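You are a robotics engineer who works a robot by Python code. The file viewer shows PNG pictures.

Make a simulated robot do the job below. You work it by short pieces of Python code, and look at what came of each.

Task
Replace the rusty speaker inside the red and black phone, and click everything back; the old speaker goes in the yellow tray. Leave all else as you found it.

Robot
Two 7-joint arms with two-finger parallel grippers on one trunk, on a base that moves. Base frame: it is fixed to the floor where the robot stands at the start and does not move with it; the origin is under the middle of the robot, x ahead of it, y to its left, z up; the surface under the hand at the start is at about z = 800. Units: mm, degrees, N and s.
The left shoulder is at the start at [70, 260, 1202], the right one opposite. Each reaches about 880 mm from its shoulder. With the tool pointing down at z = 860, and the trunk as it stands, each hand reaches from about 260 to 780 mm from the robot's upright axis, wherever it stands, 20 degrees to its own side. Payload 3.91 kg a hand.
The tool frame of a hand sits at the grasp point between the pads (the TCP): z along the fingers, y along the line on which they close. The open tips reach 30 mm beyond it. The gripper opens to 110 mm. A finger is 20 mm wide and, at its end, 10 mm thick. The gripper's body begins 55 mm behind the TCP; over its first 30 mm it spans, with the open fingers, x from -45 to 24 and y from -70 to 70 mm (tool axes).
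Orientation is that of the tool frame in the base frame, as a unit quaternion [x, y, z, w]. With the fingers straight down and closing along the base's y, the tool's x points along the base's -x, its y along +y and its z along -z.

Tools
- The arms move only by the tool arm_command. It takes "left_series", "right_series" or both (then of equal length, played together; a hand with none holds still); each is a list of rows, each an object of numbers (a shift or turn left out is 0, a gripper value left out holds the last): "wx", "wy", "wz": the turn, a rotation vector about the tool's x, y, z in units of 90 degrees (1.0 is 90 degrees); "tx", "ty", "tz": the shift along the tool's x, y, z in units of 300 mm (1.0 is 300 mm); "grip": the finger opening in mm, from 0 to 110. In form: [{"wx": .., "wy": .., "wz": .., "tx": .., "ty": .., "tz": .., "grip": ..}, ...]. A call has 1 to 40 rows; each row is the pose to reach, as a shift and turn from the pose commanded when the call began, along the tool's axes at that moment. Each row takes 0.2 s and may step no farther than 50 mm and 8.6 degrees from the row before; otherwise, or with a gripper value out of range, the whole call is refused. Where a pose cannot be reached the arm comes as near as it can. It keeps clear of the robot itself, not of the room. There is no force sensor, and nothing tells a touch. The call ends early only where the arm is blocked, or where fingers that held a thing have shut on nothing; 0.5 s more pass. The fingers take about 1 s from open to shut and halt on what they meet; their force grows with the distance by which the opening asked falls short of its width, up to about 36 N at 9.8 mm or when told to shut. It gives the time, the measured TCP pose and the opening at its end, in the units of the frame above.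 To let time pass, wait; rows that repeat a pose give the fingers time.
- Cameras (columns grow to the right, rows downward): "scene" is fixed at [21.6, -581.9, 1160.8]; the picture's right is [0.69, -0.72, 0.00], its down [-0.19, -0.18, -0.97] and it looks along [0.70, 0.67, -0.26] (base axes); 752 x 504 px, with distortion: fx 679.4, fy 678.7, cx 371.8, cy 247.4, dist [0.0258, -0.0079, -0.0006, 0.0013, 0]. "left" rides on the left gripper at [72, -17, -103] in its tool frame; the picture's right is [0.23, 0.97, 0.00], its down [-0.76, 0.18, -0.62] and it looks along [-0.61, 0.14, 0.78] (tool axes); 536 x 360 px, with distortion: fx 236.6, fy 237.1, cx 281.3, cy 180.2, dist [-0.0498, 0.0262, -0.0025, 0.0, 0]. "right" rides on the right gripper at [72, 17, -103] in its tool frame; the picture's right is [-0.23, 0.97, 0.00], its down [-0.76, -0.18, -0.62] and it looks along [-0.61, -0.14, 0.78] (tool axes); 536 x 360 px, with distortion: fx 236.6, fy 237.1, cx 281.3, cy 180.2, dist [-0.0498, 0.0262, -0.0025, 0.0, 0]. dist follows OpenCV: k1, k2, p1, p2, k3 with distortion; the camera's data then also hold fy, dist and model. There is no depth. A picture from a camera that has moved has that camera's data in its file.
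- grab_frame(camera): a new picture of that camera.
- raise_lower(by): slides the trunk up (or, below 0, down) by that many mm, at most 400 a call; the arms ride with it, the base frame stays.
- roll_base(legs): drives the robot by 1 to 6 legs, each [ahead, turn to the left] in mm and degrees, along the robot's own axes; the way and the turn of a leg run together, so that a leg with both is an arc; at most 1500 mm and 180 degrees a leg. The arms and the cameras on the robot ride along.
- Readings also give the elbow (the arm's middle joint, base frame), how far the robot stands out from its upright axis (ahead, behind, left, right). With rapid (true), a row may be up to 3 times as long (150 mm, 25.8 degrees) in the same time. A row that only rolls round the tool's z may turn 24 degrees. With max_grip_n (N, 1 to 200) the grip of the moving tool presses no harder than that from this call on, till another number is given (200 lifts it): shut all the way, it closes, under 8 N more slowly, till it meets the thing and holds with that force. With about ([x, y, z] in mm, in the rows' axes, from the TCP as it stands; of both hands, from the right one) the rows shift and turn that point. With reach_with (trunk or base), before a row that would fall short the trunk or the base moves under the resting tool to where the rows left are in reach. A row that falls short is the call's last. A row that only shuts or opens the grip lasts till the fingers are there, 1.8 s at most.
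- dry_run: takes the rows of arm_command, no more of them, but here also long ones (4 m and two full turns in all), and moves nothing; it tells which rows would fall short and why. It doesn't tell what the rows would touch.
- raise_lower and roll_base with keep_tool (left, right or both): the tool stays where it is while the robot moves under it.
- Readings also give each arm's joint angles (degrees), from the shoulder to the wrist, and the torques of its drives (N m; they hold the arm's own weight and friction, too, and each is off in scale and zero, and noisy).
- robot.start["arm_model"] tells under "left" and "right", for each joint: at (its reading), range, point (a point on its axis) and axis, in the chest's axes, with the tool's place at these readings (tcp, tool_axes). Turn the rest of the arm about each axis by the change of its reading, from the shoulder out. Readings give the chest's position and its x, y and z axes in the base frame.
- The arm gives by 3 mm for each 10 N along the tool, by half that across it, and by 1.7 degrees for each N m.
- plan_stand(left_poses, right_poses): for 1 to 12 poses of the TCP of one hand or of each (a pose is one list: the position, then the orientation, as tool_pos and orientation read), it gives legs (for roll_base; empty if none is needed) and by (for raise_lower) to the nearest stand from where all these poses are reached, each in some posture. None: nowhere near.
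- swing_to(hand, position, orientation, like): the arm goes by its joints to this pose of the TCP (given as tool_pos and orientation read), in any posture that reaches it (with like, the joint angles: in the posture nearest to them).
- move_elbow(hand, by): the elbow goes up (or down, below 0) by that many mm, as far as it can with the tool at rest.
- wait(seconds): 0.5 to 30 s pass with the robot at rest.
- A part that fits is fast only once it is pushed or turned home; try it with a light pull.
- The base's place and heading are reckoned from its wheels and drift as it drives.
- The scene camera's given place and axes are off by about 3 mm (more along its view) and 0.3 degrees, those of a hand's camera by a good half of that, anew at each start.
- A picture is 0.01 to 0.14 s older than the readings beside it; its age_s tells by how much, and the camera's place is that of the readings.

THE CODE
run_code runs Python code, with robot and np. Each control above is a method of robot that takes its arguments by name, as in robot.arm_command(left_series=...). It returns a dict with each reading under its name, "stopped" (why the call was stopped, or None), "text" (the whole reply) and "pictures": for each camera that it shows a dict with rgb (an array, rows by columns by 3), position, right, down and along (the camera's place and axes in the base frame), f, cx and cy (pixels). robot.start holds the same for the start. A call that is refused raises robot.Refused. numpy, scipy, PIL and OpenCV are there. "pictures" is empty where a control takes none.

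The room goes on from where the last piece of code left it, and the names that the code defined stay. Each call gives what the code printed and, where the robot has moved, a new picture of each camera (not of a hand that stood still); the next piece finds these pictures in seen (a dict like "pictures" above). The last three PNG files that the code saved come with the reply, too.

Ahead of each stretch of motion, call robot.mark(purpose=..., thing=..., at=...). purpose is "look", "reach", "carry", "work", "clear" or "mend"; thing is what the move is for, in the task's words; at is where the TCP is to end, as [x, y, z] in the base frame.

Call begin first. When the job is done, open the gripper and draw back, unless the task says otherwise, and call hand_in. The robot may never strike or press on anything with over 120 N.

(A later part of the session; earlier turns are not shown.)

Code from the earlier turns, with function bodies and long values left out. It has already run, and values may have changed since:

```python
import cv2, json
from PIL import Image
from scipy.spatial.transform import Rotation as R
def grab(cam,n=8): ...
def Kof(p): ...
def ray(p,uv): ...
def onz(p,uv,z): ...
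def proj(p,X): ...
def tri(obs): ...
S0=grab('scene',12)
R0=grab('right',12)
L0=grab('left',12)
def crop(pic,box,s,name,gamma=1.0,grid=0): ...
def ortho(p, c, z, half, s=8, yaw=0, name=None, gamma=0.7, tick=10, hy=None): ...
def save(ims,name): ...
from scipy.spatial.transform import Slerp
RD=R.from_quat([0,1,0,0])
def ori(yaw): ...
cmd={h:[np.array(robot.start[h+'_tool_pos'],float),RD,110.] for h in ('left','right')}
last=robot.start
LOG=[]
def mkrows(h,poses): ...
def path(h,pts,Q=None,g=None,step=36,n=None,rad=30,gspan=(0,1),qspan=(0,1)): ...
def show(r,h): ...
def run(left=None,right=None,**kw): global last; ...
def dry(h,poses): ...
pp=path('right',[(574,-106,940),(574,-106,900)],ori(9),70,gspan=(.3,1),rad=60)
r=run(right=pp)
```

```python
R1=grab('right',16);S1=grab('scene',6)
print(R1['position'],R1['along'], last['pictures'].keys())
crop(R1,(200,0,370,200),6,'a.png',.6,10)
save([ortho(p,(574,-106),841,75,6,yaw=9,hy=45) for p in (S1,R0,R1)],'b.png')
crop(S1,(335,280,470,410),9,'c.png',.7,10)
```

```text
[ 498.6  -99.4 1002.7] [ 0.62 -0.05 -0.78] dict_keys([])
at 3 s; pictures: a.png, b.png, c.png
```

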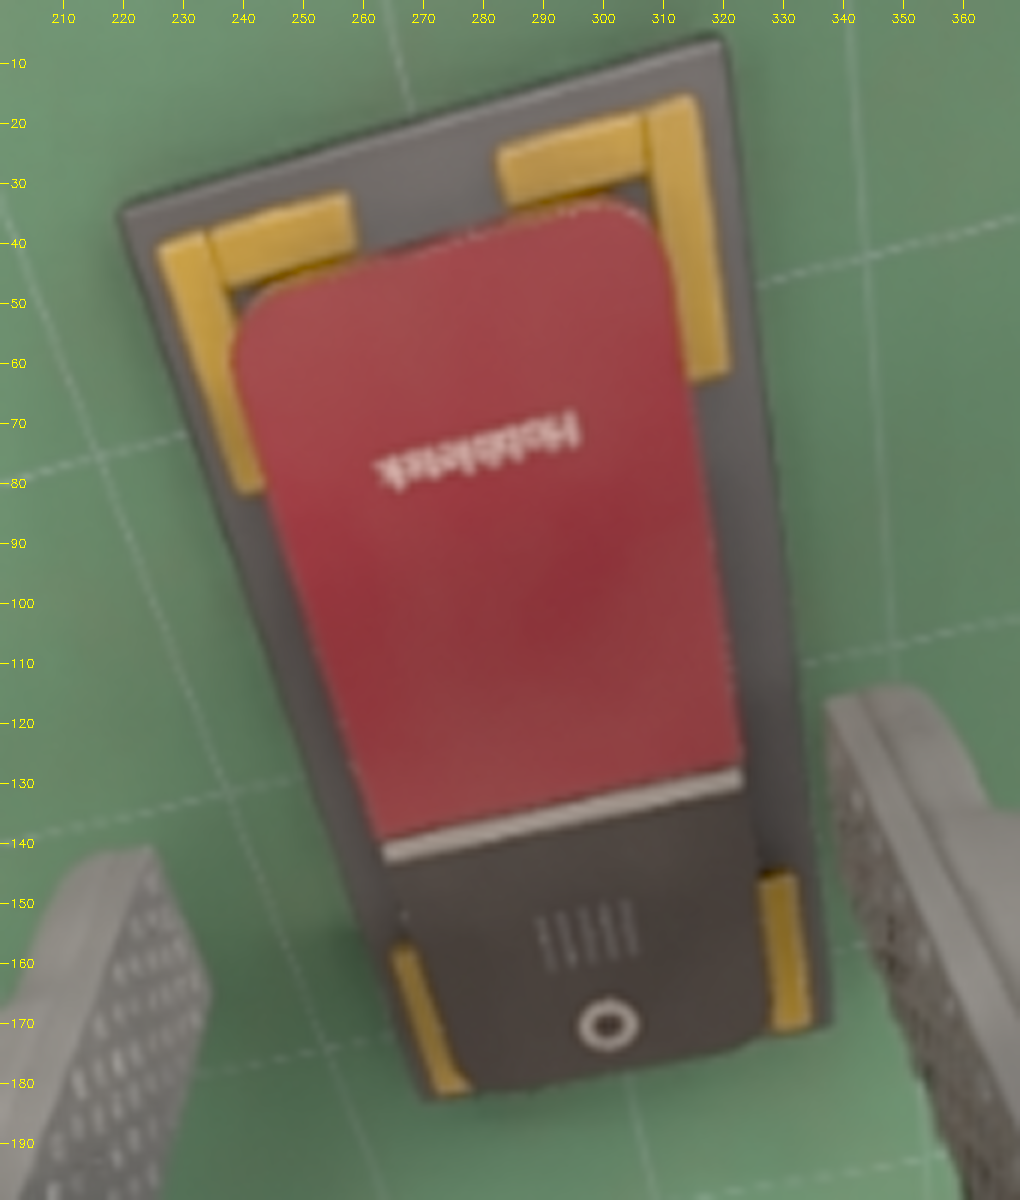

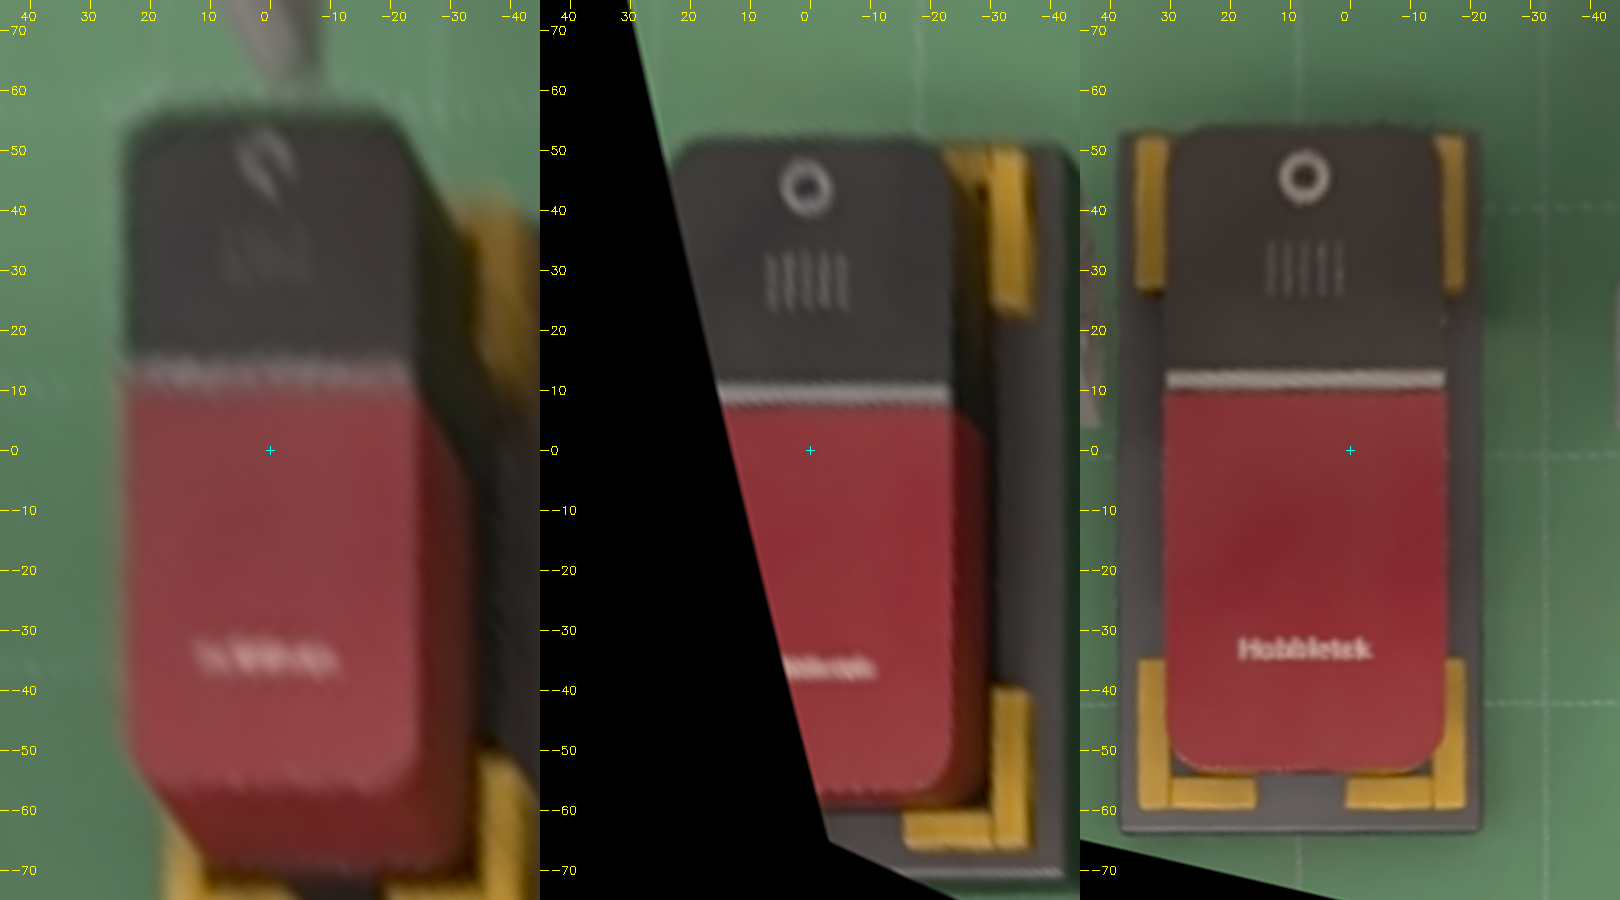

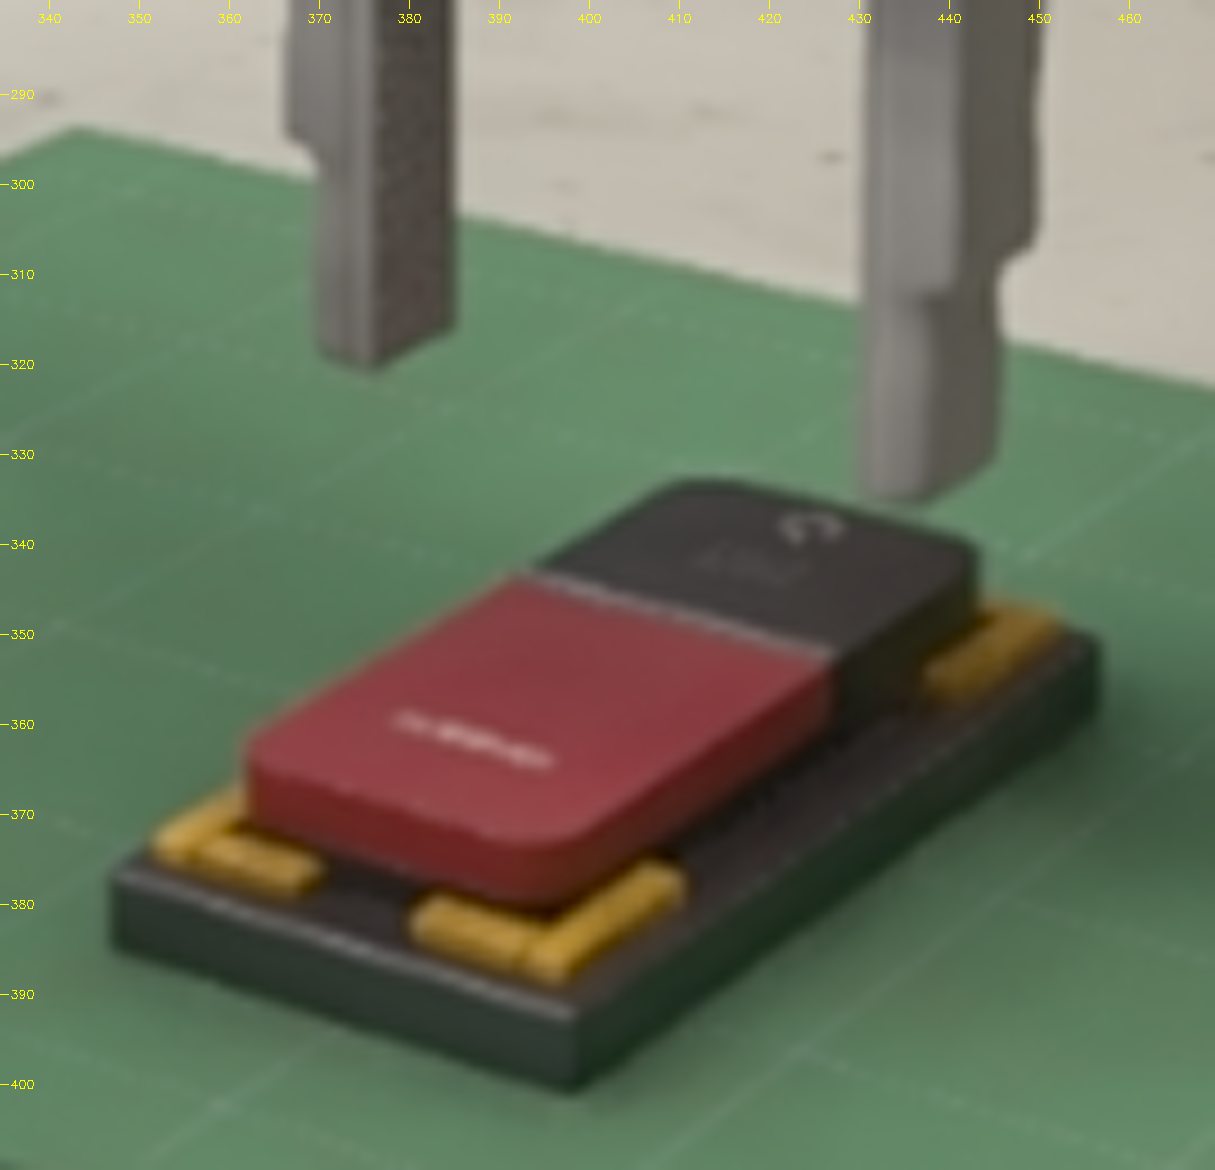

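```python
def toolpose(r,h): return np.array(r[h+'_tool_pos'],float),R.from_quat(r[h+'_orientation'])
for rr,p,h in ((robot.start,R0,'right'),(last,R1,'right'),(robot.start,L0,'left')):
    t,Q=toolpose(rr,h); print(h,Q.inv().apply(p['position']-t), np.round(Q.inv().apply(np.array([p['right'],p['down'],p['along']])),4).tolist())
t,Q=toolpose(last,'right')
F=np.array([[10,-35,30],[-10,-35,30],[10,35,30],[-10,35,30]])
print(proj(R1,t+Q.apply(F))); print(proj(S1,t+Q.apply(F)))
print('ring',tri([(R1,(300.9,170.2)),(R0,(511.3,114))]),tri([(R1,(300.9,170.2)),(S0,(424.5,338.2))]))
def hp(o): 
    g=o.astype(np.float32).mean(2); d=g-cv2.GaussianBlur(g,(0,0),6); return np.clip(128+d*14,0,255).astype(np.uint8)
ims=[hp(ortho(p,(610,-95),803,170,1.6,yaw=9,tick=50,hy=250)) for p in (S0,R0,R1,L0)]
Image.fromarray(np.vstack([np.hstack(ims[:2]),np.hstack(ims[2:])])).save('a.png')
crop(R0,(150,90,420,210),6,'b.png',.7,10)
crop(L0,(150,90,420,210),6,'c.png',.9,10)
```

```text
right [  73.86   17.95 -103.8 ] [[-0.2286, 0.9734, 0.0], [-0.7618, -0.1789, -0.6225], [-0.606, -0.1423, 0.7826]]
right [  72.04   18.4  -103.42] [[-0.226, 0.9742, 0.0014], [-0.7632, -0.1761, -0.6216], [-0.6052, -0.1415, 0.7833]]
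left [  72.3  -15.5 -103.6] [[0.2253, 0.9743, 0.0014], [-0.7622, 0.1772, -0.6226], [-0.6068, 0.1392, 0.7825]]
[[221.71 138.81]
 [232.68 164.21]
 [332.51 115.07]
 [335.52 143.96]]
[[425.81 338.46]
 [434.83 332.78]
 [373.67 324.96]
 [383.27 319.82]]
ring (array([622.6 , -91.09, 833.34]), [0.41, 0.41]) (array([623.41, -92.77, 837.19]), [2.99, 2.99])
at 3 s; pictures: a.png, b.png, c.png
```

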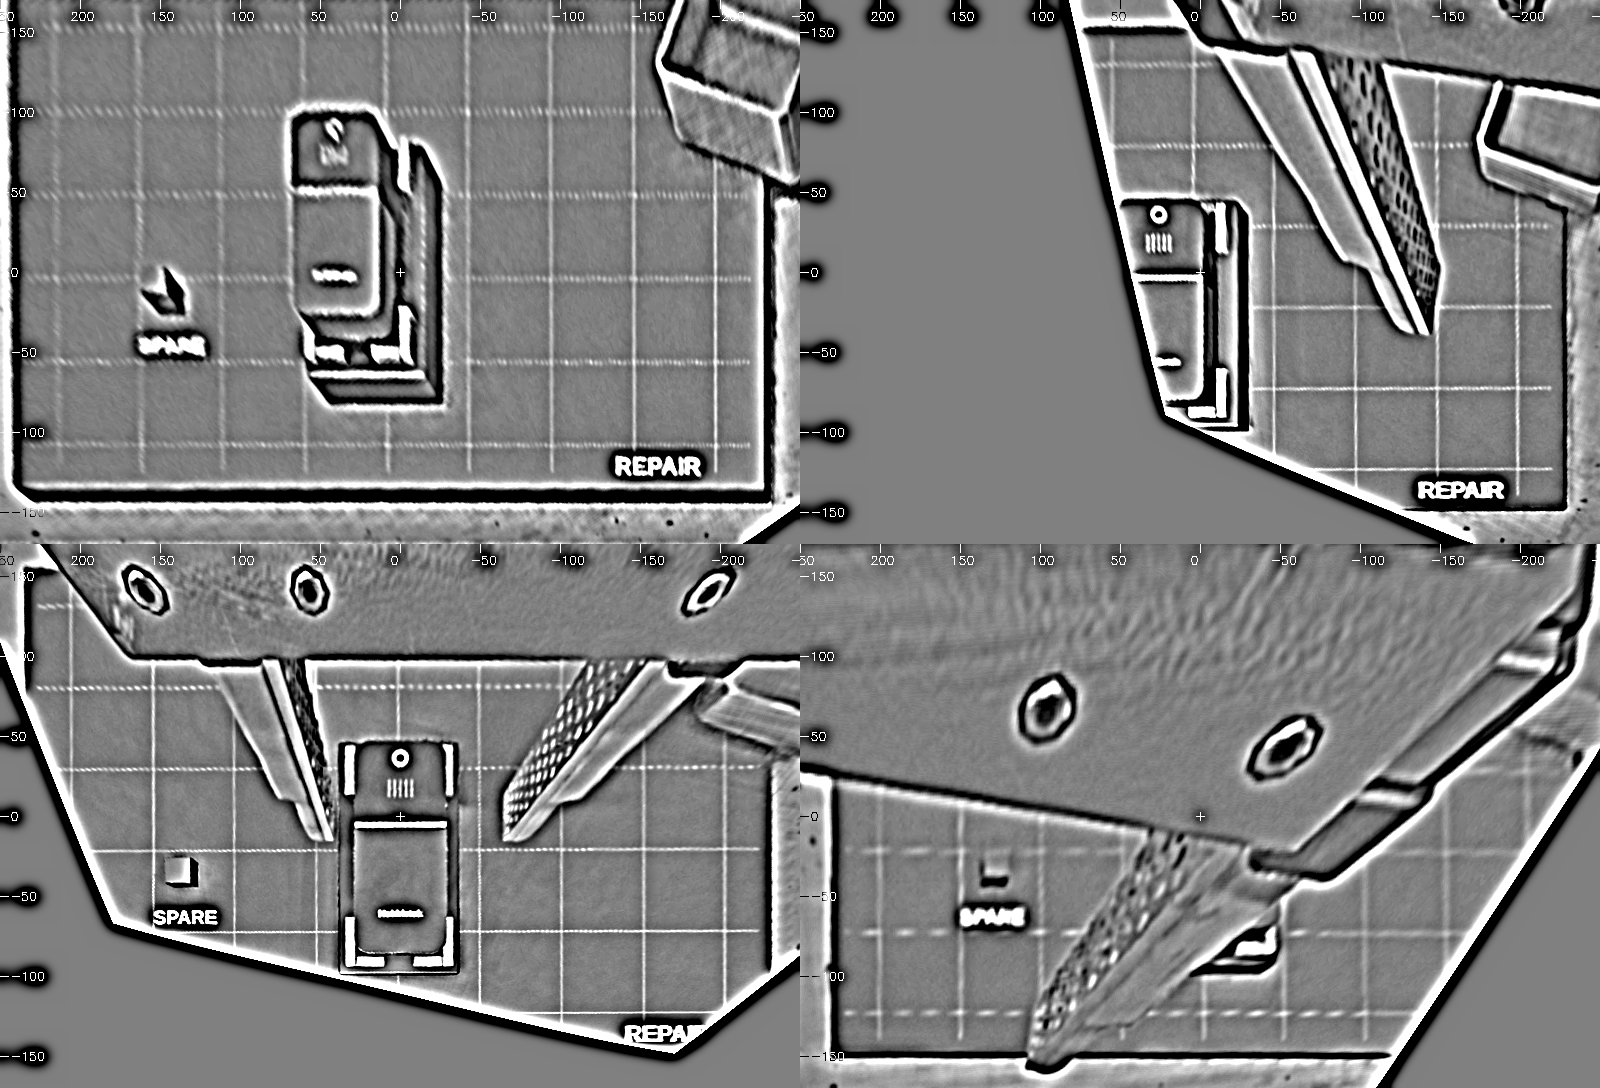

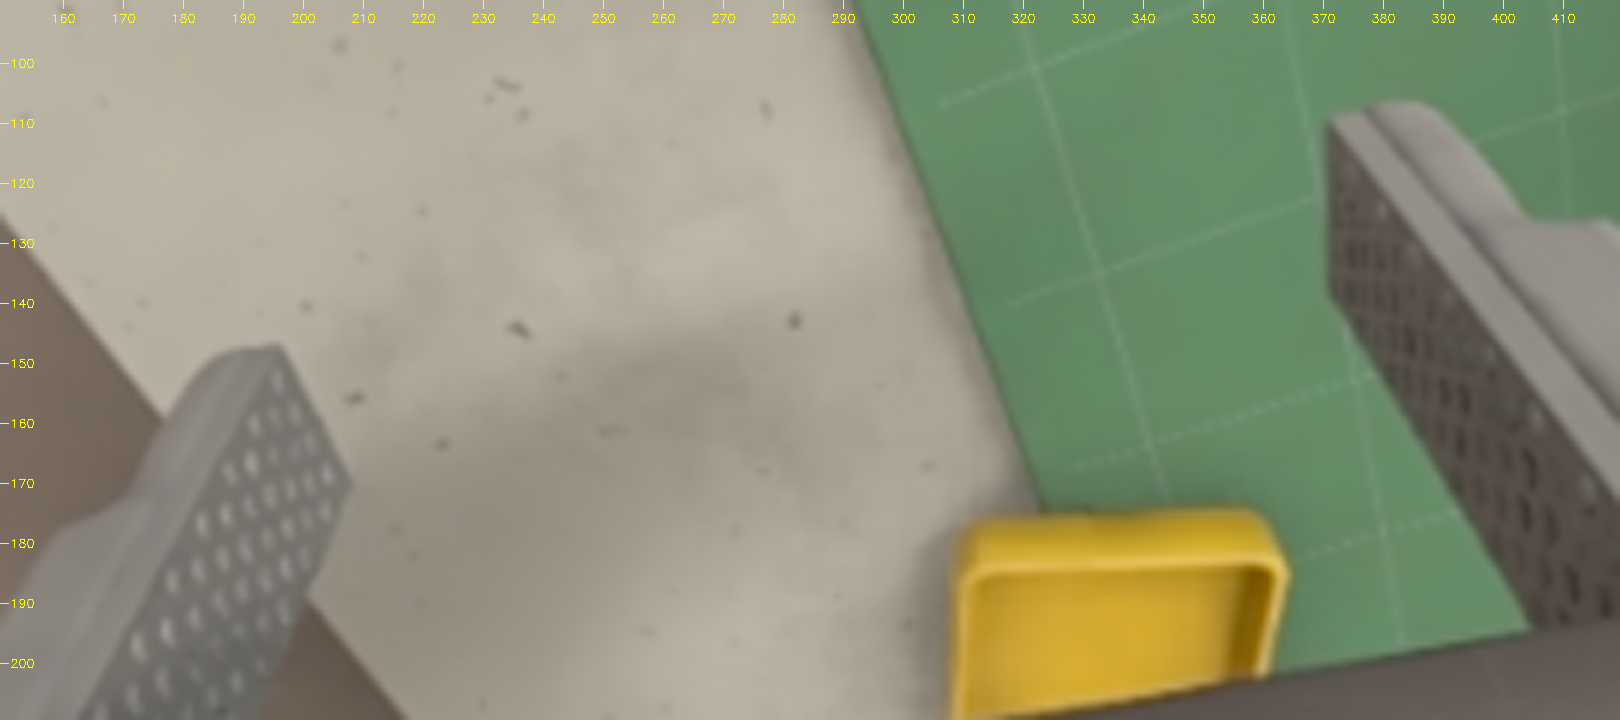

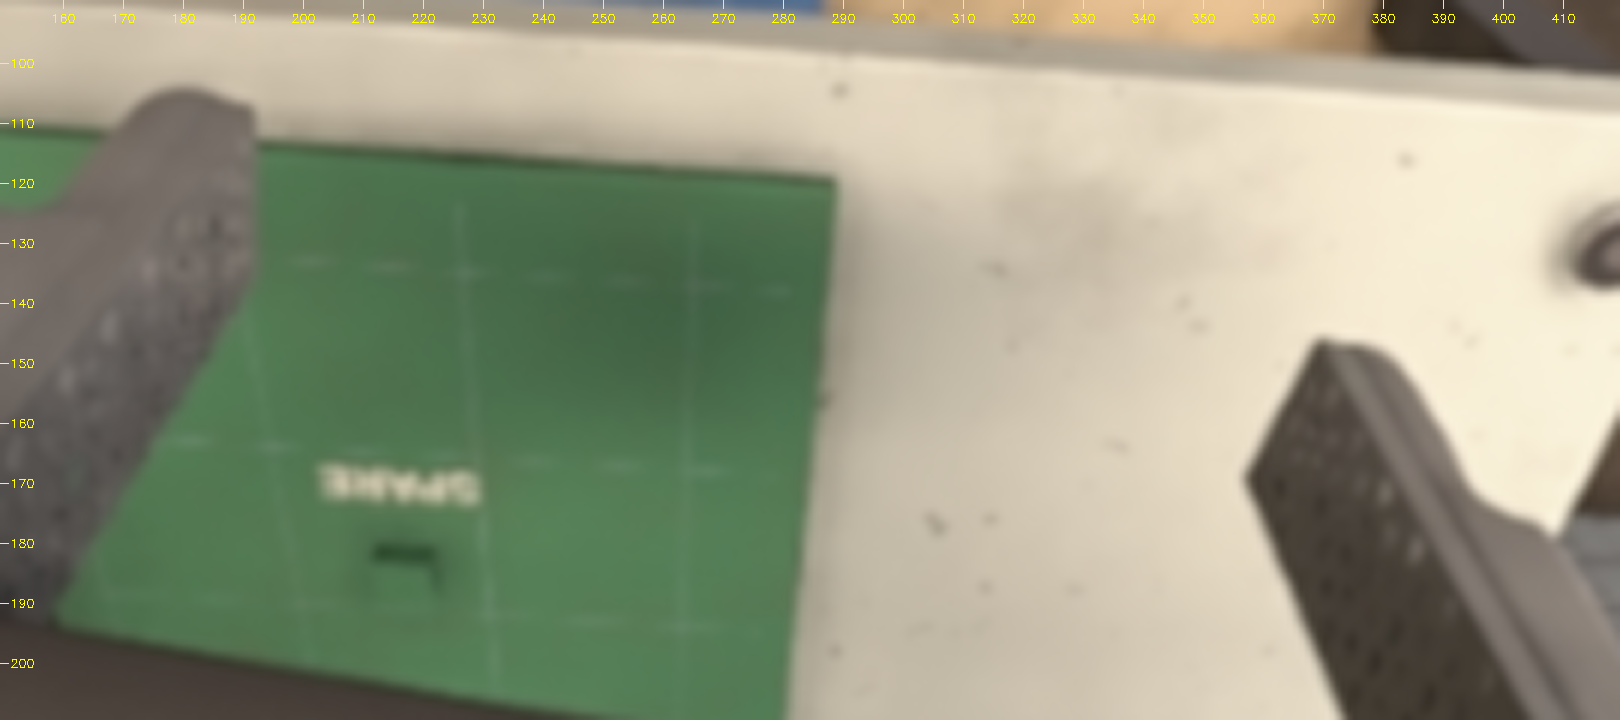

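```python
from scipy.optimize import least_squares
from scipy.ndimage import map_coordinates, gaussian_filter1d
MAT=np.array([588.3,-97.3,806.,9.0])
def m2w(u,v,z=None,M=None):
    M=MAT if M is None else M; a=np.radians(M[3]); u=np.asarray(u,float);v=np.asarray(v,float)
    return np.stack([M[0]+u*np.cos(a)-v*np.sin(a),M[1]+u*np.sin(a)+v*np.cos(a),np.zeros_like(u)+(M[2] if z is None else z)],-1)
def w2m(X,M=None):
    M=MAT if M is None else M; a=np.radians(M[3]); X=np.asarray(X,float); dx=X[...,0]-M[0];dy=X[...,1]-M[1]
    return np.stack([dx*np.cos(a)+dy*np.sin(a),-dx*np.sin(a)+dy*np.cos(a),X[...,2]],-1)
def gridobs(p,off=(0,0),w=7):
    im=p['f32'];H,W=im.shape[:2];out=[]
    for ax,vals,oth in ((0,range(-100,151,50),np.arange(-187.5,200,25)),(1,range(-200,201,50),np.arange(-87.5,150,25))):
        for val in vals:
            for o in oth:
                a,b=np.meshgrid(np.arange(-w,w+.01,.1),np.arange(-9,9.01,.5))
                U,V=(val+a,o+b) if ax==0 else (o+b,val+a)
                X=m2w(U+off[0],V+off[1]).reshape(-1,3)
                d=X-p['position']
                if ((d@p['along'])/np.linalg.norm(d,axis=1)).min()<.55: continue
                px=proj(p,X)
                if px.min()<2 or px[:,0].max()>W-3 or px[:,1].max()>H-3: continue
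                c=np.stack([map_coordinates(im[...,k],[px[:,1],px[:,0]],order=1) for k in range(3)],-1)
                if (c[:,1]/(c[:,0]+1)).min()<1.15: continue
                pr=gaussian_filter1d(c.mean(1).reshape(a.shape).mean(0),4,mode='nearest'); xs=a[0]
                pr=pr-np.polyval(np.polyfit(xs,pr,1),xs); i=pr.argmax()
                rest=pr[abs(xs-xs[i])>3]
                if abs(xs[i])>w-2 or pr[i]-np.median(pr)<1.2 or np.ptp(rest)>.7*(pr[i]-np.median(pr)): continue
                wt=np.clip(pr-(pr[i]+np.median(pr))/2,0,None)*(abs(xs-xs[i])<3); x=(wt*xs).sum()/wt.sum()
                uv=(val+x,o) if ax==0 else (o,val+x)
                q=proj(p,m2w(uv[0]+off[0],uv[1]+off[1]))[0]
                e1=proj(p,m2w(uv[0]+off[0]+(ax==0),uv[1]+off[1]+(ax==1)))[0]-q; e2=proj(p,m2w(uv[0]+off[0]+(ax==1),uv[1]+off[1]+(ax==0)))[0]-q
                sc=abs(e1[0]*e2[1]-e1[1]*e2[0])/np.linalg.norm(e2)
                n=cv2.undistortPoints(q[None,None],Kof(p),np.array(p['dist'],float))[0,0]
                out.append((ax,val,n[0],n[1],sc))
    return np.array(out)
def camR(p):
    return R.from_matrix(np.array([p['right'],p['down'],p['along']]).T)
def withpose(p,pos,Rc):
    q=dict(p); M=Rc.as_matrix(); q.update(position=np.array(pos),right=M[:,0],down=M[:,1],along=M[:,2]); return q
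def gridres(G,pos,Rc,M):
    d=Rc.apply(np.c_[G[:,2],G[:,3],np.ones(len(G))]); X=pos+d*((M[2]-pos[2])/d[:,2])[:,None]; m=w2m(X,M)
    return (np.where(G[:,0]==0,m[:,0],m[:,1])-G[:,1])*G[:,4]
def pnp(p,G):
    f=lambda x: np.r_[gridres(G,p['position']+x[:3],R.from_rotvec(x[3:],degrees=True)*camR(p),MAT)/.1,x[:3]/10,x[3:]/2]
    s=least_squares(f,np.zeros(6),loss='soft_l1'); 
    return withpose(p,p['position']+s.x[:3],R.from_rotvec(s.x[3:],degrees=True)*camR(p)),s.x,np.median(abs(s.fun[:-6]))*.1
GO={}
for nm,p,off in (('S0',S0,(12,4)),('R0',R0,(0,0)),('R1',R1,(0,0)),('L0',L0,(0,0))):
    G=gridobs(p,off); q,x,e=pnp(p,G); G=gridobs(q); q,x,e=pnp(p,G); GO[nm]=G; print(nm,len(G),x,e)
```

```text
S0 115 [ 3.93  2.98 -3.26 -0.03  0.38  0.13] 0.06282712395173326
R0 49 [ 2.05 -0.02 -1.42  0.08 -0.09 -0.07] 0.089913826153993
R1 74 [ 1.53 -0.21 -0.9   0.08  0.05 -0.16] 0.07357408865036996
L0 20 [-0.1   0.62  0.32  0.02  0.08 -0.  ] 0.06687160748184065
at 3 s; pictures: none, as the robot has not moved
```

```python
MNT0={'right':(np.array([72,17,-103.]),R.from_matrix(np.array([[-0.2267,0.9739,0],[-0.7622,-0.1774,-0.6225],[-0.6063,-0.1411,0.7826]]).T)),
      'left':(np.array([72,-17,-103.]),R.from_matrix(np.array([[0.2267,0.9739,0],[-0.7622,0.1774,-0.6225],[-0.6063,0.1411,0.7826]]).T))}
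VIEWS={'R0':dict(p=R0,h='right',tp=toolpose(robot.start,'right'),G=GO['R0']),'R1':dict(p=R1,h='right',tp=toolpose(last,'right'),G=GO['R1']),'L0':dict(p=L0,h='left',tp=toolpose(robot.start,'left'),G=GO['L0'])}
# finger tip corners: hand, sign x, y, pixel
FC=[('right',1,-35,(224.8,140.3)),('right',-1,-35,(234.8,164.5)),('right',1,35,(336.8,116.2)),('right',1,-55.1,(196,146.5)),('right',-1,-55.1,(208.3,170)),('right',1,55.1,(370.7,109)),('right',-1,55.1,(371,138)),
    ('left',1,55,(369.2,145.6)),('left',-1,55,(356.6,169.3)),('left',1,-55,(192.2,107))]
# finger tip corners seen in the scene camera: view, sign x, y, pixel
FS=[('R1',1,35,(376.3,321.2)),('R1',-1,35,(385.2,316)),('R1',1,-35,(429.8,334.6)),('R0',1,-55.1,(656.4,334.8))]
def bundle():
    names=list(VIEWS)
    def unpack(x):
        M=x[:4]; sc=(S0['position']+x[4:7],R.from_rotvec(x[7:10],degrees=True)*camR(S0))
        mn={h:(MNT0[h][0]+x[10+6*i:13+6*i],R.from_rotvec(x[13+6*i:16+6*i],degrees=True)*MNT0[h][1]) for i,h in enumerate(('right','left'))}
        tp={n:(VIEWS[n]['tp'][0]+x[24+6*i:27+6*i],R.from_rotvec(x[27+6*i:30+6*i],degrees=True)*VIEWS[n]['tp'][1]) for i,n in enumerate(names)}
        return M,sc,mn,tp,x[22],x[23]
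    def f(x,dbg=False):
        M,sc,mn,tp,fw,fz=unpack(x); r=[gridres(GO['S0'],*sc,M)/.15,x[4:7]/4,x[7:10]/.3,x[10:13]/1.7,x[13:16]/.2,x[16:19]/1.7,x[19:22]/.2,[(fw-9)/1,(fz-30)/.3]]
        for i,n in enumerate(names):
            v=VIEWS[n];t,Q=tp[n];m=mn[v['h']]
            r+=[gridres(v['G'],t+Q.apply(m[0]),Q*m[1],M)/.15,x[24+6*i:27+6*i]/.6,x[27+6*i:30+6*i]/.12,(t+Q.apply(MNT0[v['h']][0])-v['p']['position'])/.6,(Q*MNT0[v['h']][1]*camR(v['p']).inv()).as_rotvec(degrees=True)/.1]
        for h,sx,y,px in FC:
            e=proj(withpose(R0,*mn[h]),[sx*fw,y,fz])[0]-px; r.append(e/.4)
            if dbg: print(h,e)
        for n,sx,y,px in FS:
            t,Q=tp[n]; e=proj(withpose(S0,*sc),t+Q.apply([sx*fw,y,fz]))[0]-px; r.append(e/.5)
            if dbg: print(n,e)
        return np.concatenate(r)
    x0=np.zeros(24+6*len(names));x0[:4]=MAT;x0[22:24]=9,30
    s=least_squares(f,x0,loss='soft_l1'); f(s.x,True)
    sd=np.sqrt(np.diag(np.linalg.inv(s.jac.T@s.jac)))
    print('mat',s.x[:4],sd[:4],'scene',s.x[4:10],'\nmounts',s.x[10:22],sd[10:22],'finger',s.x[22:24]);print(s.x[24:].reshape(-1,6))
    return unpack(s.x)
MAT,SC,MNT,TP,FW,FZ=bundle()
def cal(n): v=VIEWS[n];t,Q=TP[n];m=MNT[v['h']];return withpose(v['p'],t+Q.apply(m[0]),Q*m[1])
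s0=withpose(S0,*SC);r0=cal('R0');r1=cal('R1');l0=cal('L0')
X,e=tri([(r1,(300.9,170.2)),(r0,(511.3,114)),(s0,(424.5,338.2))]);print('ring',X,w2m(X),e)
X,e=tri([(r1,(263.5,141.5)),(r0,(491.5,93.3)),(s0,(427,352.3))]);print('seam',X,w2m(X),e)
X,e=tri([(r1,(225.5,40.3)),(r0,(488.3,18.2)),(s0,(396.5,386.2))]);print('stop',X,w2m(X),e)
print('new',tri([(s0,(111.5,330)),(l0,(419.5,131.8))]))
c=m2w(0,0)
save([ortho(p,c,832.5,75,6,yaw=MAT[3],hy=45) for p in (s0,r0,r1)],'b.png')
```

```text
right [ 0.19 -0.09]
right [0.59 0.06]
right [-0.88  0.06]
right [0.03 0.1 ]
right [-0.08  0.01]
right [-0.38 -0.03]
right [-0.6  -0.33]
left [-0.31 -0.15]
left [-0.23 -0.08]
left [0.55 0.03]
R1 [-0.32 -1.28]
R1 [ 0.04 -1.01]
R1 [-1.5  -1.41]
R0 [-1.11 -1.97]
mat [586.17 -98.41 806.51   9.04] [0.48 0.43 0.58 0.1 ] scene [ 1.8   1.72 -2.55 -0.05  0.38  0.15] 
mounts [ 0.92 -0.66  0.01 -0.07 -0.    0.07 -0.79  0.22  1.26  0.12 -0.03 -0.11] [0.26 0.27 0.46 0.06 0.07 0.09 0.42 0.51 0.65 0.12 0.14 0.12] finger [ 9.61 29.96]
[[-0.58  0.18  0.01  0.03 -0.05 -0.08]
 [-0.28  0.61 -0.13 -0.06  0.09 -0.01]
 [-0.14  1.05  1.37 -0.06 -0.03 -0.04]]
ring [622.74 -92.3  832.54] [ 37.08   0.29 832.54] [0.2, 0.39, 0.25]
seam [ 591.39 -122.04  832.8 ] [  1.45 -24.16 832.8 ] [0.04, 0.27, 0.24]
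stop [ 519.12 -139.57  822.07] [-72.68 -30.12 822.07] [0.23, 0.64, 0.53]
new (array([402.38, 279.49, 804.59]), [0.28, 0.28])
at 3 s; pictures: b.png
```

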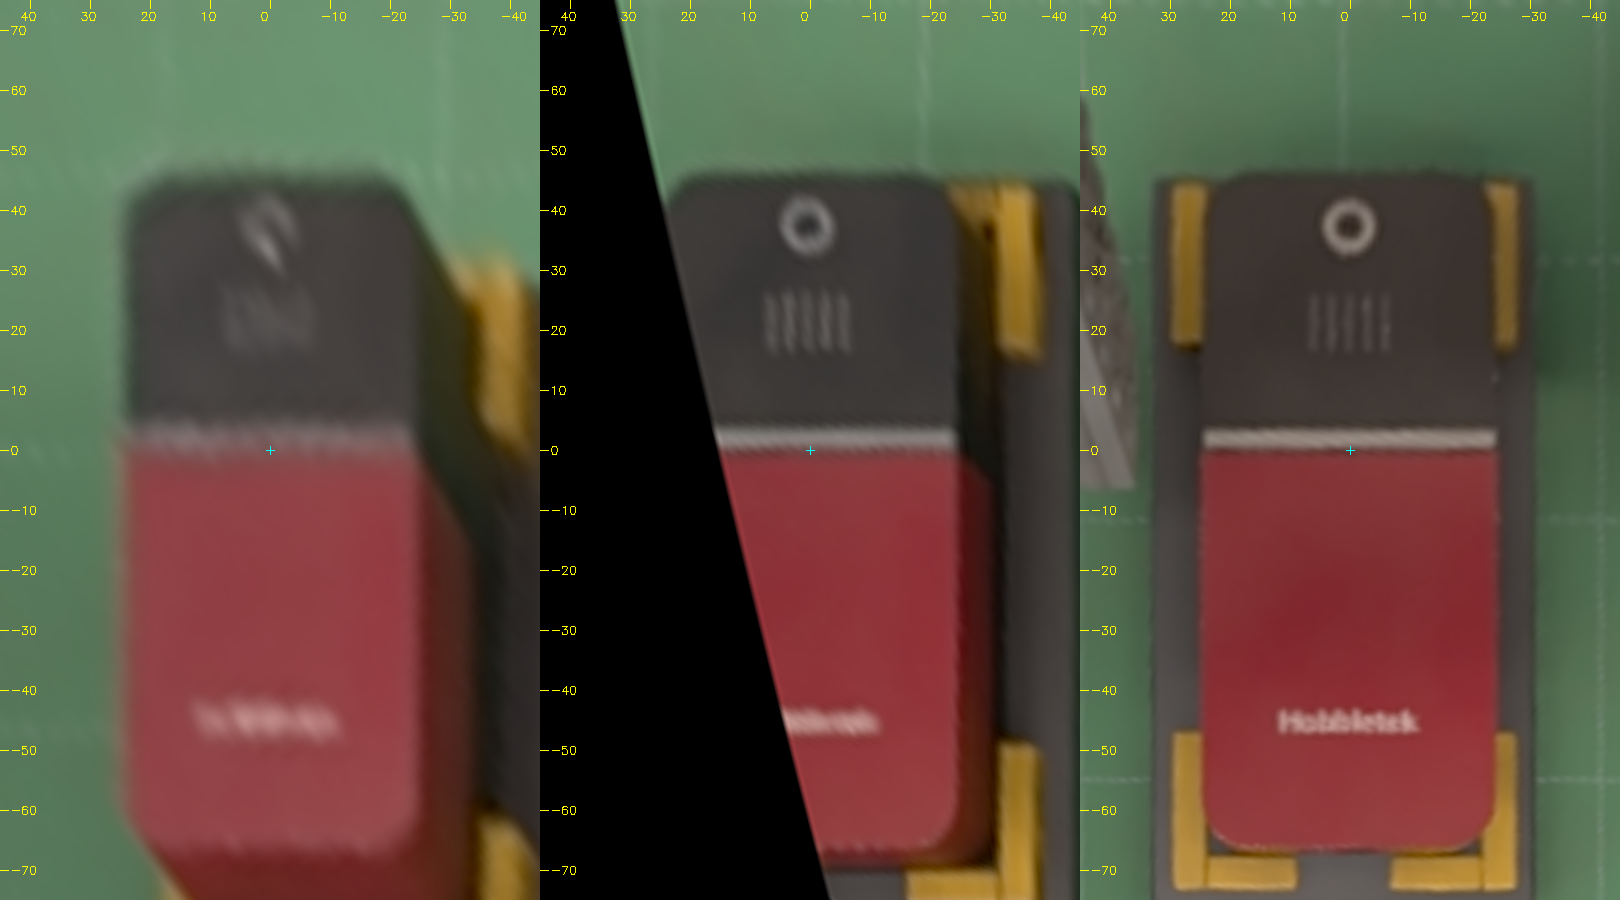

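```python
cmd['right'][0]=TP['R1'][0].copy(); cmd['right'][1]=TP['R1'][1]
cmd['left'][0]=TP['L0'][0].copy()
YAW=MAT[3]; QP=ori(YAW)
PC=m2w(-10.3,0.1,856.8)
robot.mark(purpose='reach',thing='back cover of the red and black phone',at=PC.tolist())
r=run(right=path('right',[PC+[0,0,15],PC],QP,60,n=5)+[(PC,QP,0)])
def loc(cam,n=12):
    p=grab(cam,n); Q=camR(p)*MNT0[cam][1].inv(); t=p['position']-Q.apply(MNT0[cam][0]); m=MNT[cam]
    p=withpose(p,t+Q.apply(m[0]),Q*m[1]); G=gridobs(p)
    if len(G)>=10 and len(set(G[G[:,0]==0,1]))>1 and len(set(G[G[:,0]==1,1]))>1:
        q,x,e=pnp(p,G)
    else: q,x,e=p,None,None
    Q=camR(q)*m[1].inv(); t=q['position']-Q.apply(m[0]); q['tool']=(t,Q)
    print(cam,'grid n',len(G),'corr',x,'err',e,'tool',t,'mat',w2m(t),'ypr',(Q*RD.inv()).as_euler('zyx',degrees=True))
    return q
def scn(n=6): return withpose(grab('scene',n),*SC)
r2=loc('right');s2=scn()
crop(s2,(335,300,470,410),9,'c.png',.6,10)
crop(r2,(190,30,390,230),5,'a.png',.6,10)
```

```text
right t 5.1 stop None pos [576.8, -100.3, 859.4] cmd [575.98 -99.93 856.8 ] ypr [9.4  0.02 0.23] gap 48.5
   q [94.1, 7.0, -117.2, 76.4, -64.6, 10.2, 151.3] tau [24.03, -1.39, 6.61, -1.68, -0.93, 0.34, 0.63] chest [0.5, 1.0, 1202.6]
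right grid n 56 corr [ 1.41 -0.18 -0.69  0.06  0.    0.01] err 0.05338178469579538 tool [576.51 -99.84 858.79] mat [ -9.76   0.11 858.79] ypr [9.36 0.   0.17]
at 5 s; pictures: scene, right, c.png, a.png
```

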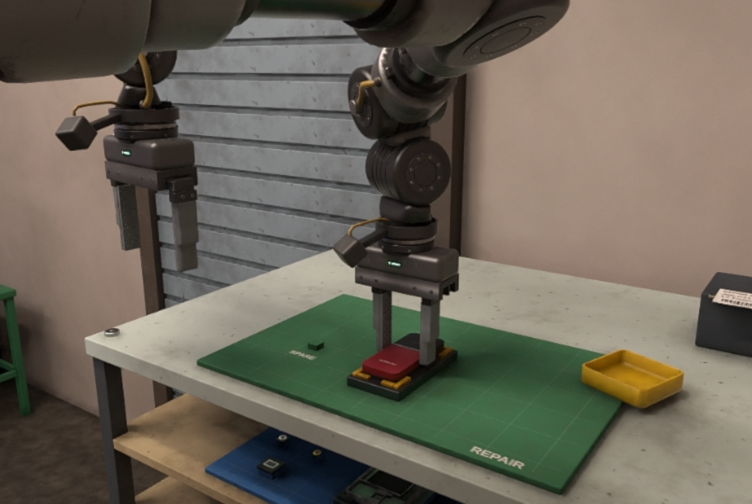

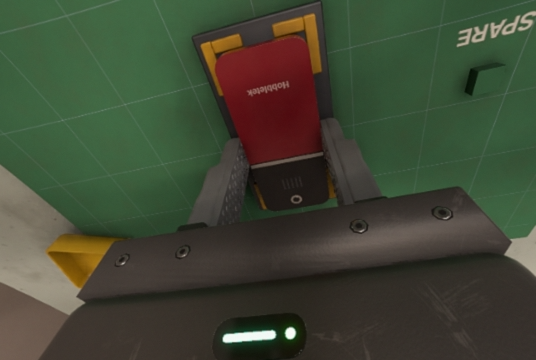

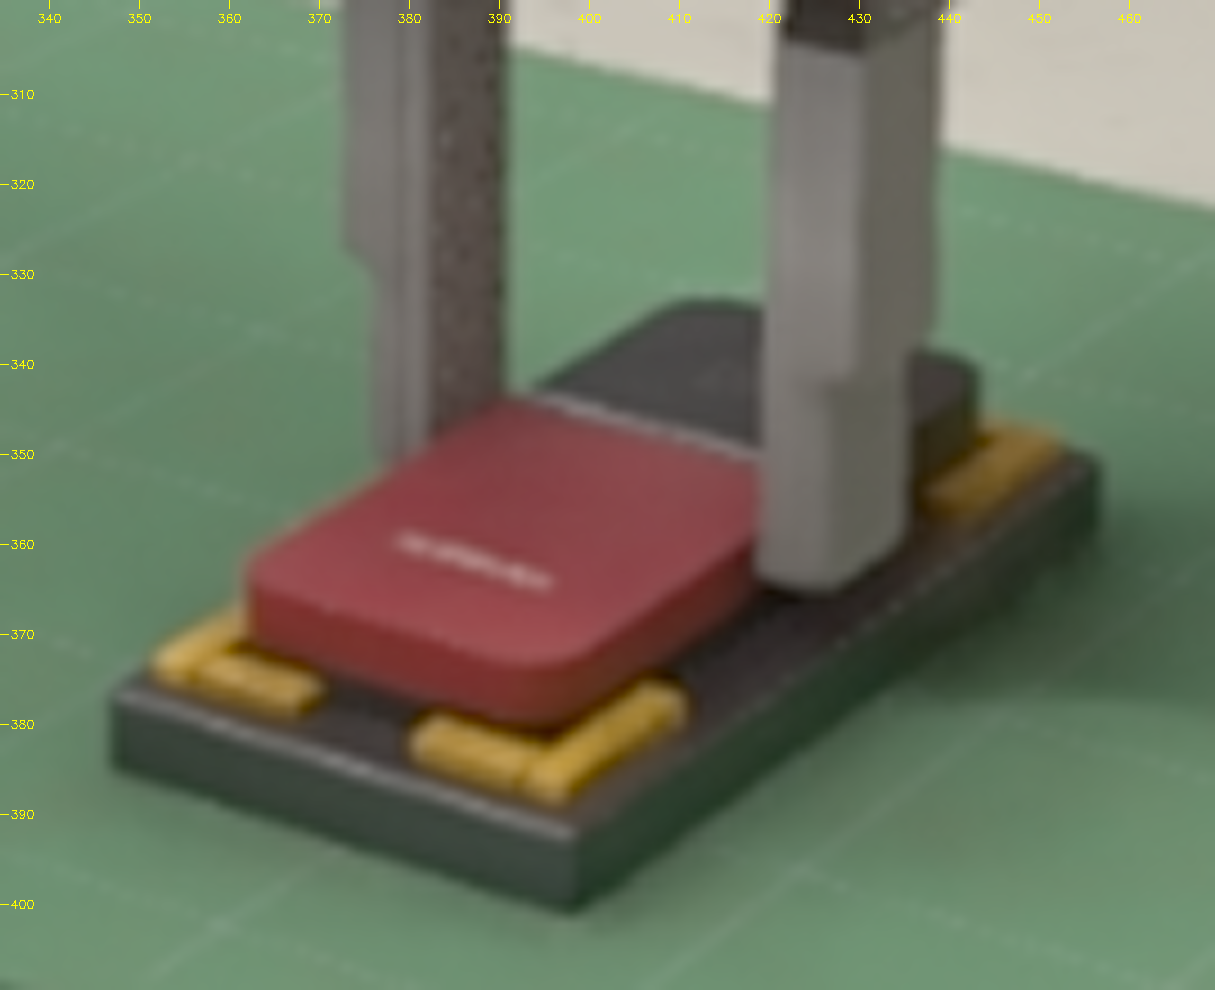

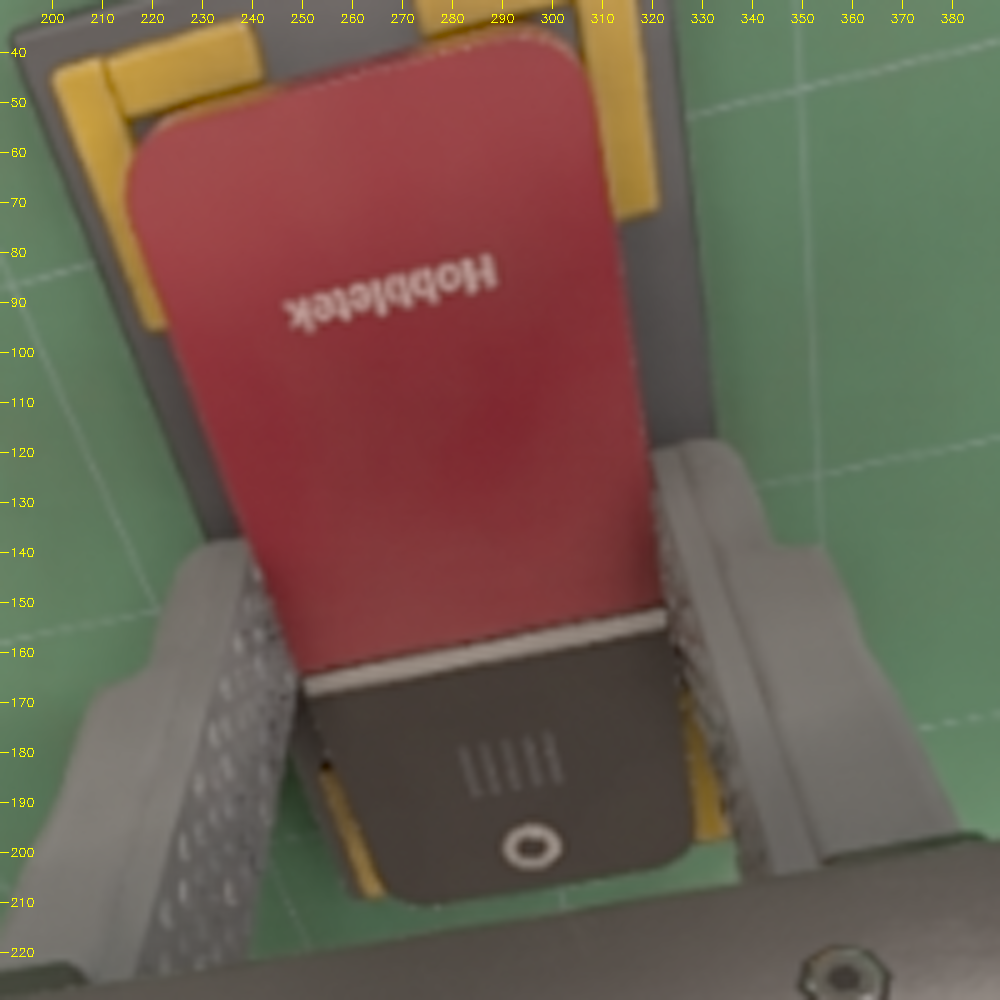

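```python
COVER_HOME=r2['tool']; r2home=r2; s2home=s2
robot.mark(purpose='work',thing='back cover of the red and black phone',at=(PC+[0,0,20]).tolist())
r=run(right=path('right',[PC+[0,0,20]],n=8))
r3=loc('right');s3=scn()
crop(s3,(335,300,470,410),9,'c.png',.6,10)
crop(r3,(190,10,390,230),5,'a.png',.6,10)
```

```text
right t 7.0 stop None pos [578.6, -100.4, 876.1] cmd [575.98 -99.93 876.8 ] ypr [9.29 0.13 0.22] gap 48.5
   q [95.8, 7.4, -116.1, 77.3, -66.2, 11.2, 151.5] tau [25.67, -1.46, 7.61, -1.79, -0.25, 0.4, 0.55] chest [0.4, 0.7, 1202.6]
right grid n 64 corr [ 1.74 -0.12 -0.83 -0.05  0.03  0.06] err 0.06554323485211276 tool [ 577.27 -100.67  876.72] mat [ -9.15  -0.83 876.72] ypr [9.31 0.1  0.16]
at 7 s; pictures: scene, right, c.png, a.png
```

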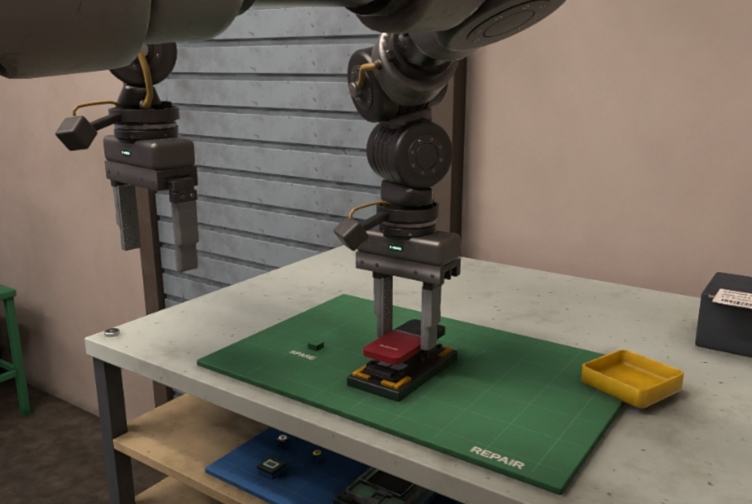

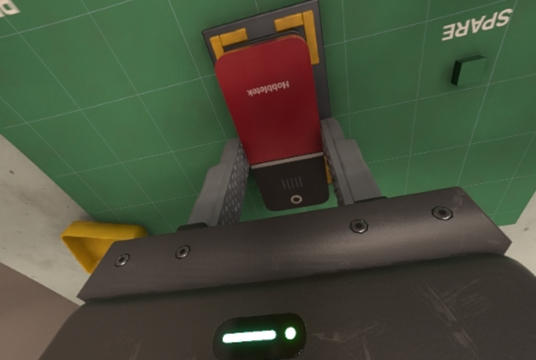

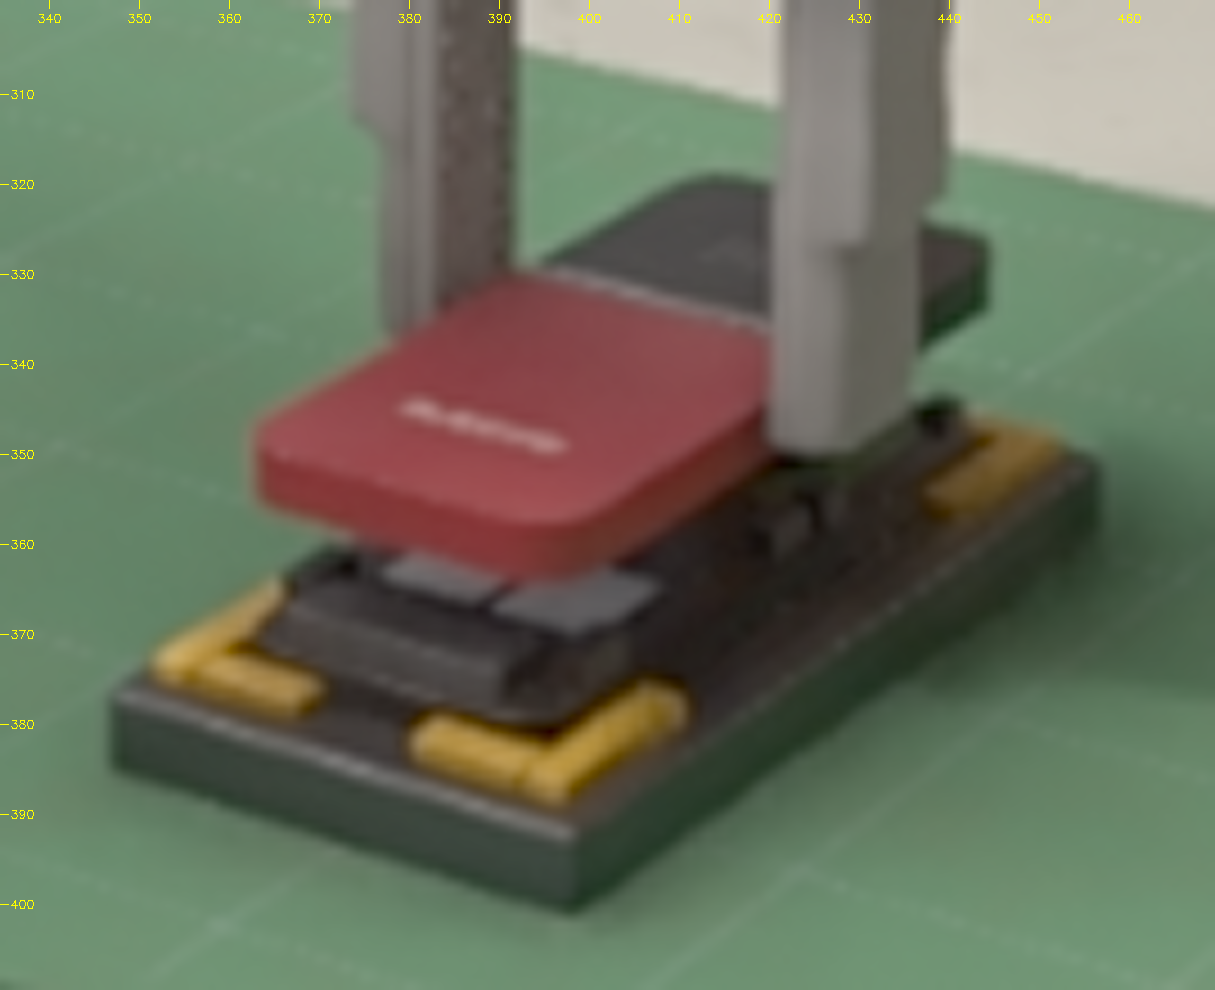

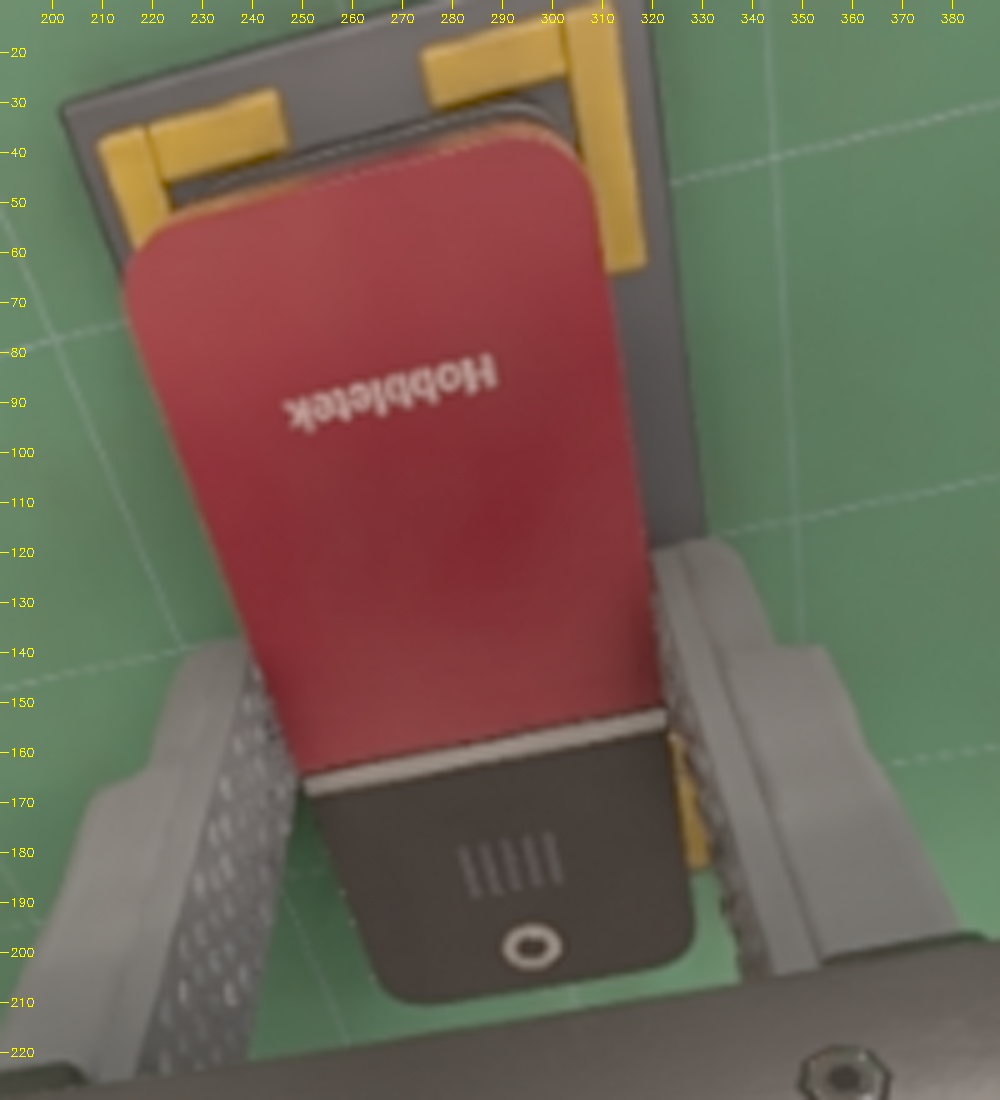

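```python
a=onz(s3,(394,357.7),850.5); o,d=ray(s3,(394,364.3)); k=np.linalg.norm((a-o)[:2])/np.linalg.norm(d[:2]); print('skirt',a[2]-(o+k*d)[2])
CP=m2w(-20,-135,841.2)
robot.mark(purpose='carry',thing='back cover of the red and black phone',at=CP.tolist())
r=run(right=path('right',[PC+[0,0,32],CP+[0,0,47],CP],QP,n=11,rad=25)+[(CP,QP,None)])
r4=loc('right');s4=scn()
crop(s4,(335,320,470,410),11,'c.png',.5,10)
crop(r4,(380,0,536,190),6,'a.png',.5,10)
```

```text
skirt 7.725362363254135
right t 9.9 stop None pos [589.8, -234.8, 842.9] cmd [ 587.62 -234.88  841.2 ] ypr [ 9.4  -0.13 -0.22] gap 48.5
   q [94.7, 21.7, -122.2, 79.4, -60.7, 9.4, 139.7] tau [25.81, -2.07, 7.41, -2.45, -0.26, 0.32, 0.56] chest [0.3, 0.2, 1202.4]
right grid n 15 corr [-0.34 -0.86 -0.5  -0.01 -0.16 -0.04] err 0.028633714451223827 tool [ 589.19 -234.71  842.8 ] mat [ -18.43 -135.07  842.8 ] ypr [ 9.32 -0.29 -0.24]
at 10 s; pictures: scene, right, c.png, a.png
```

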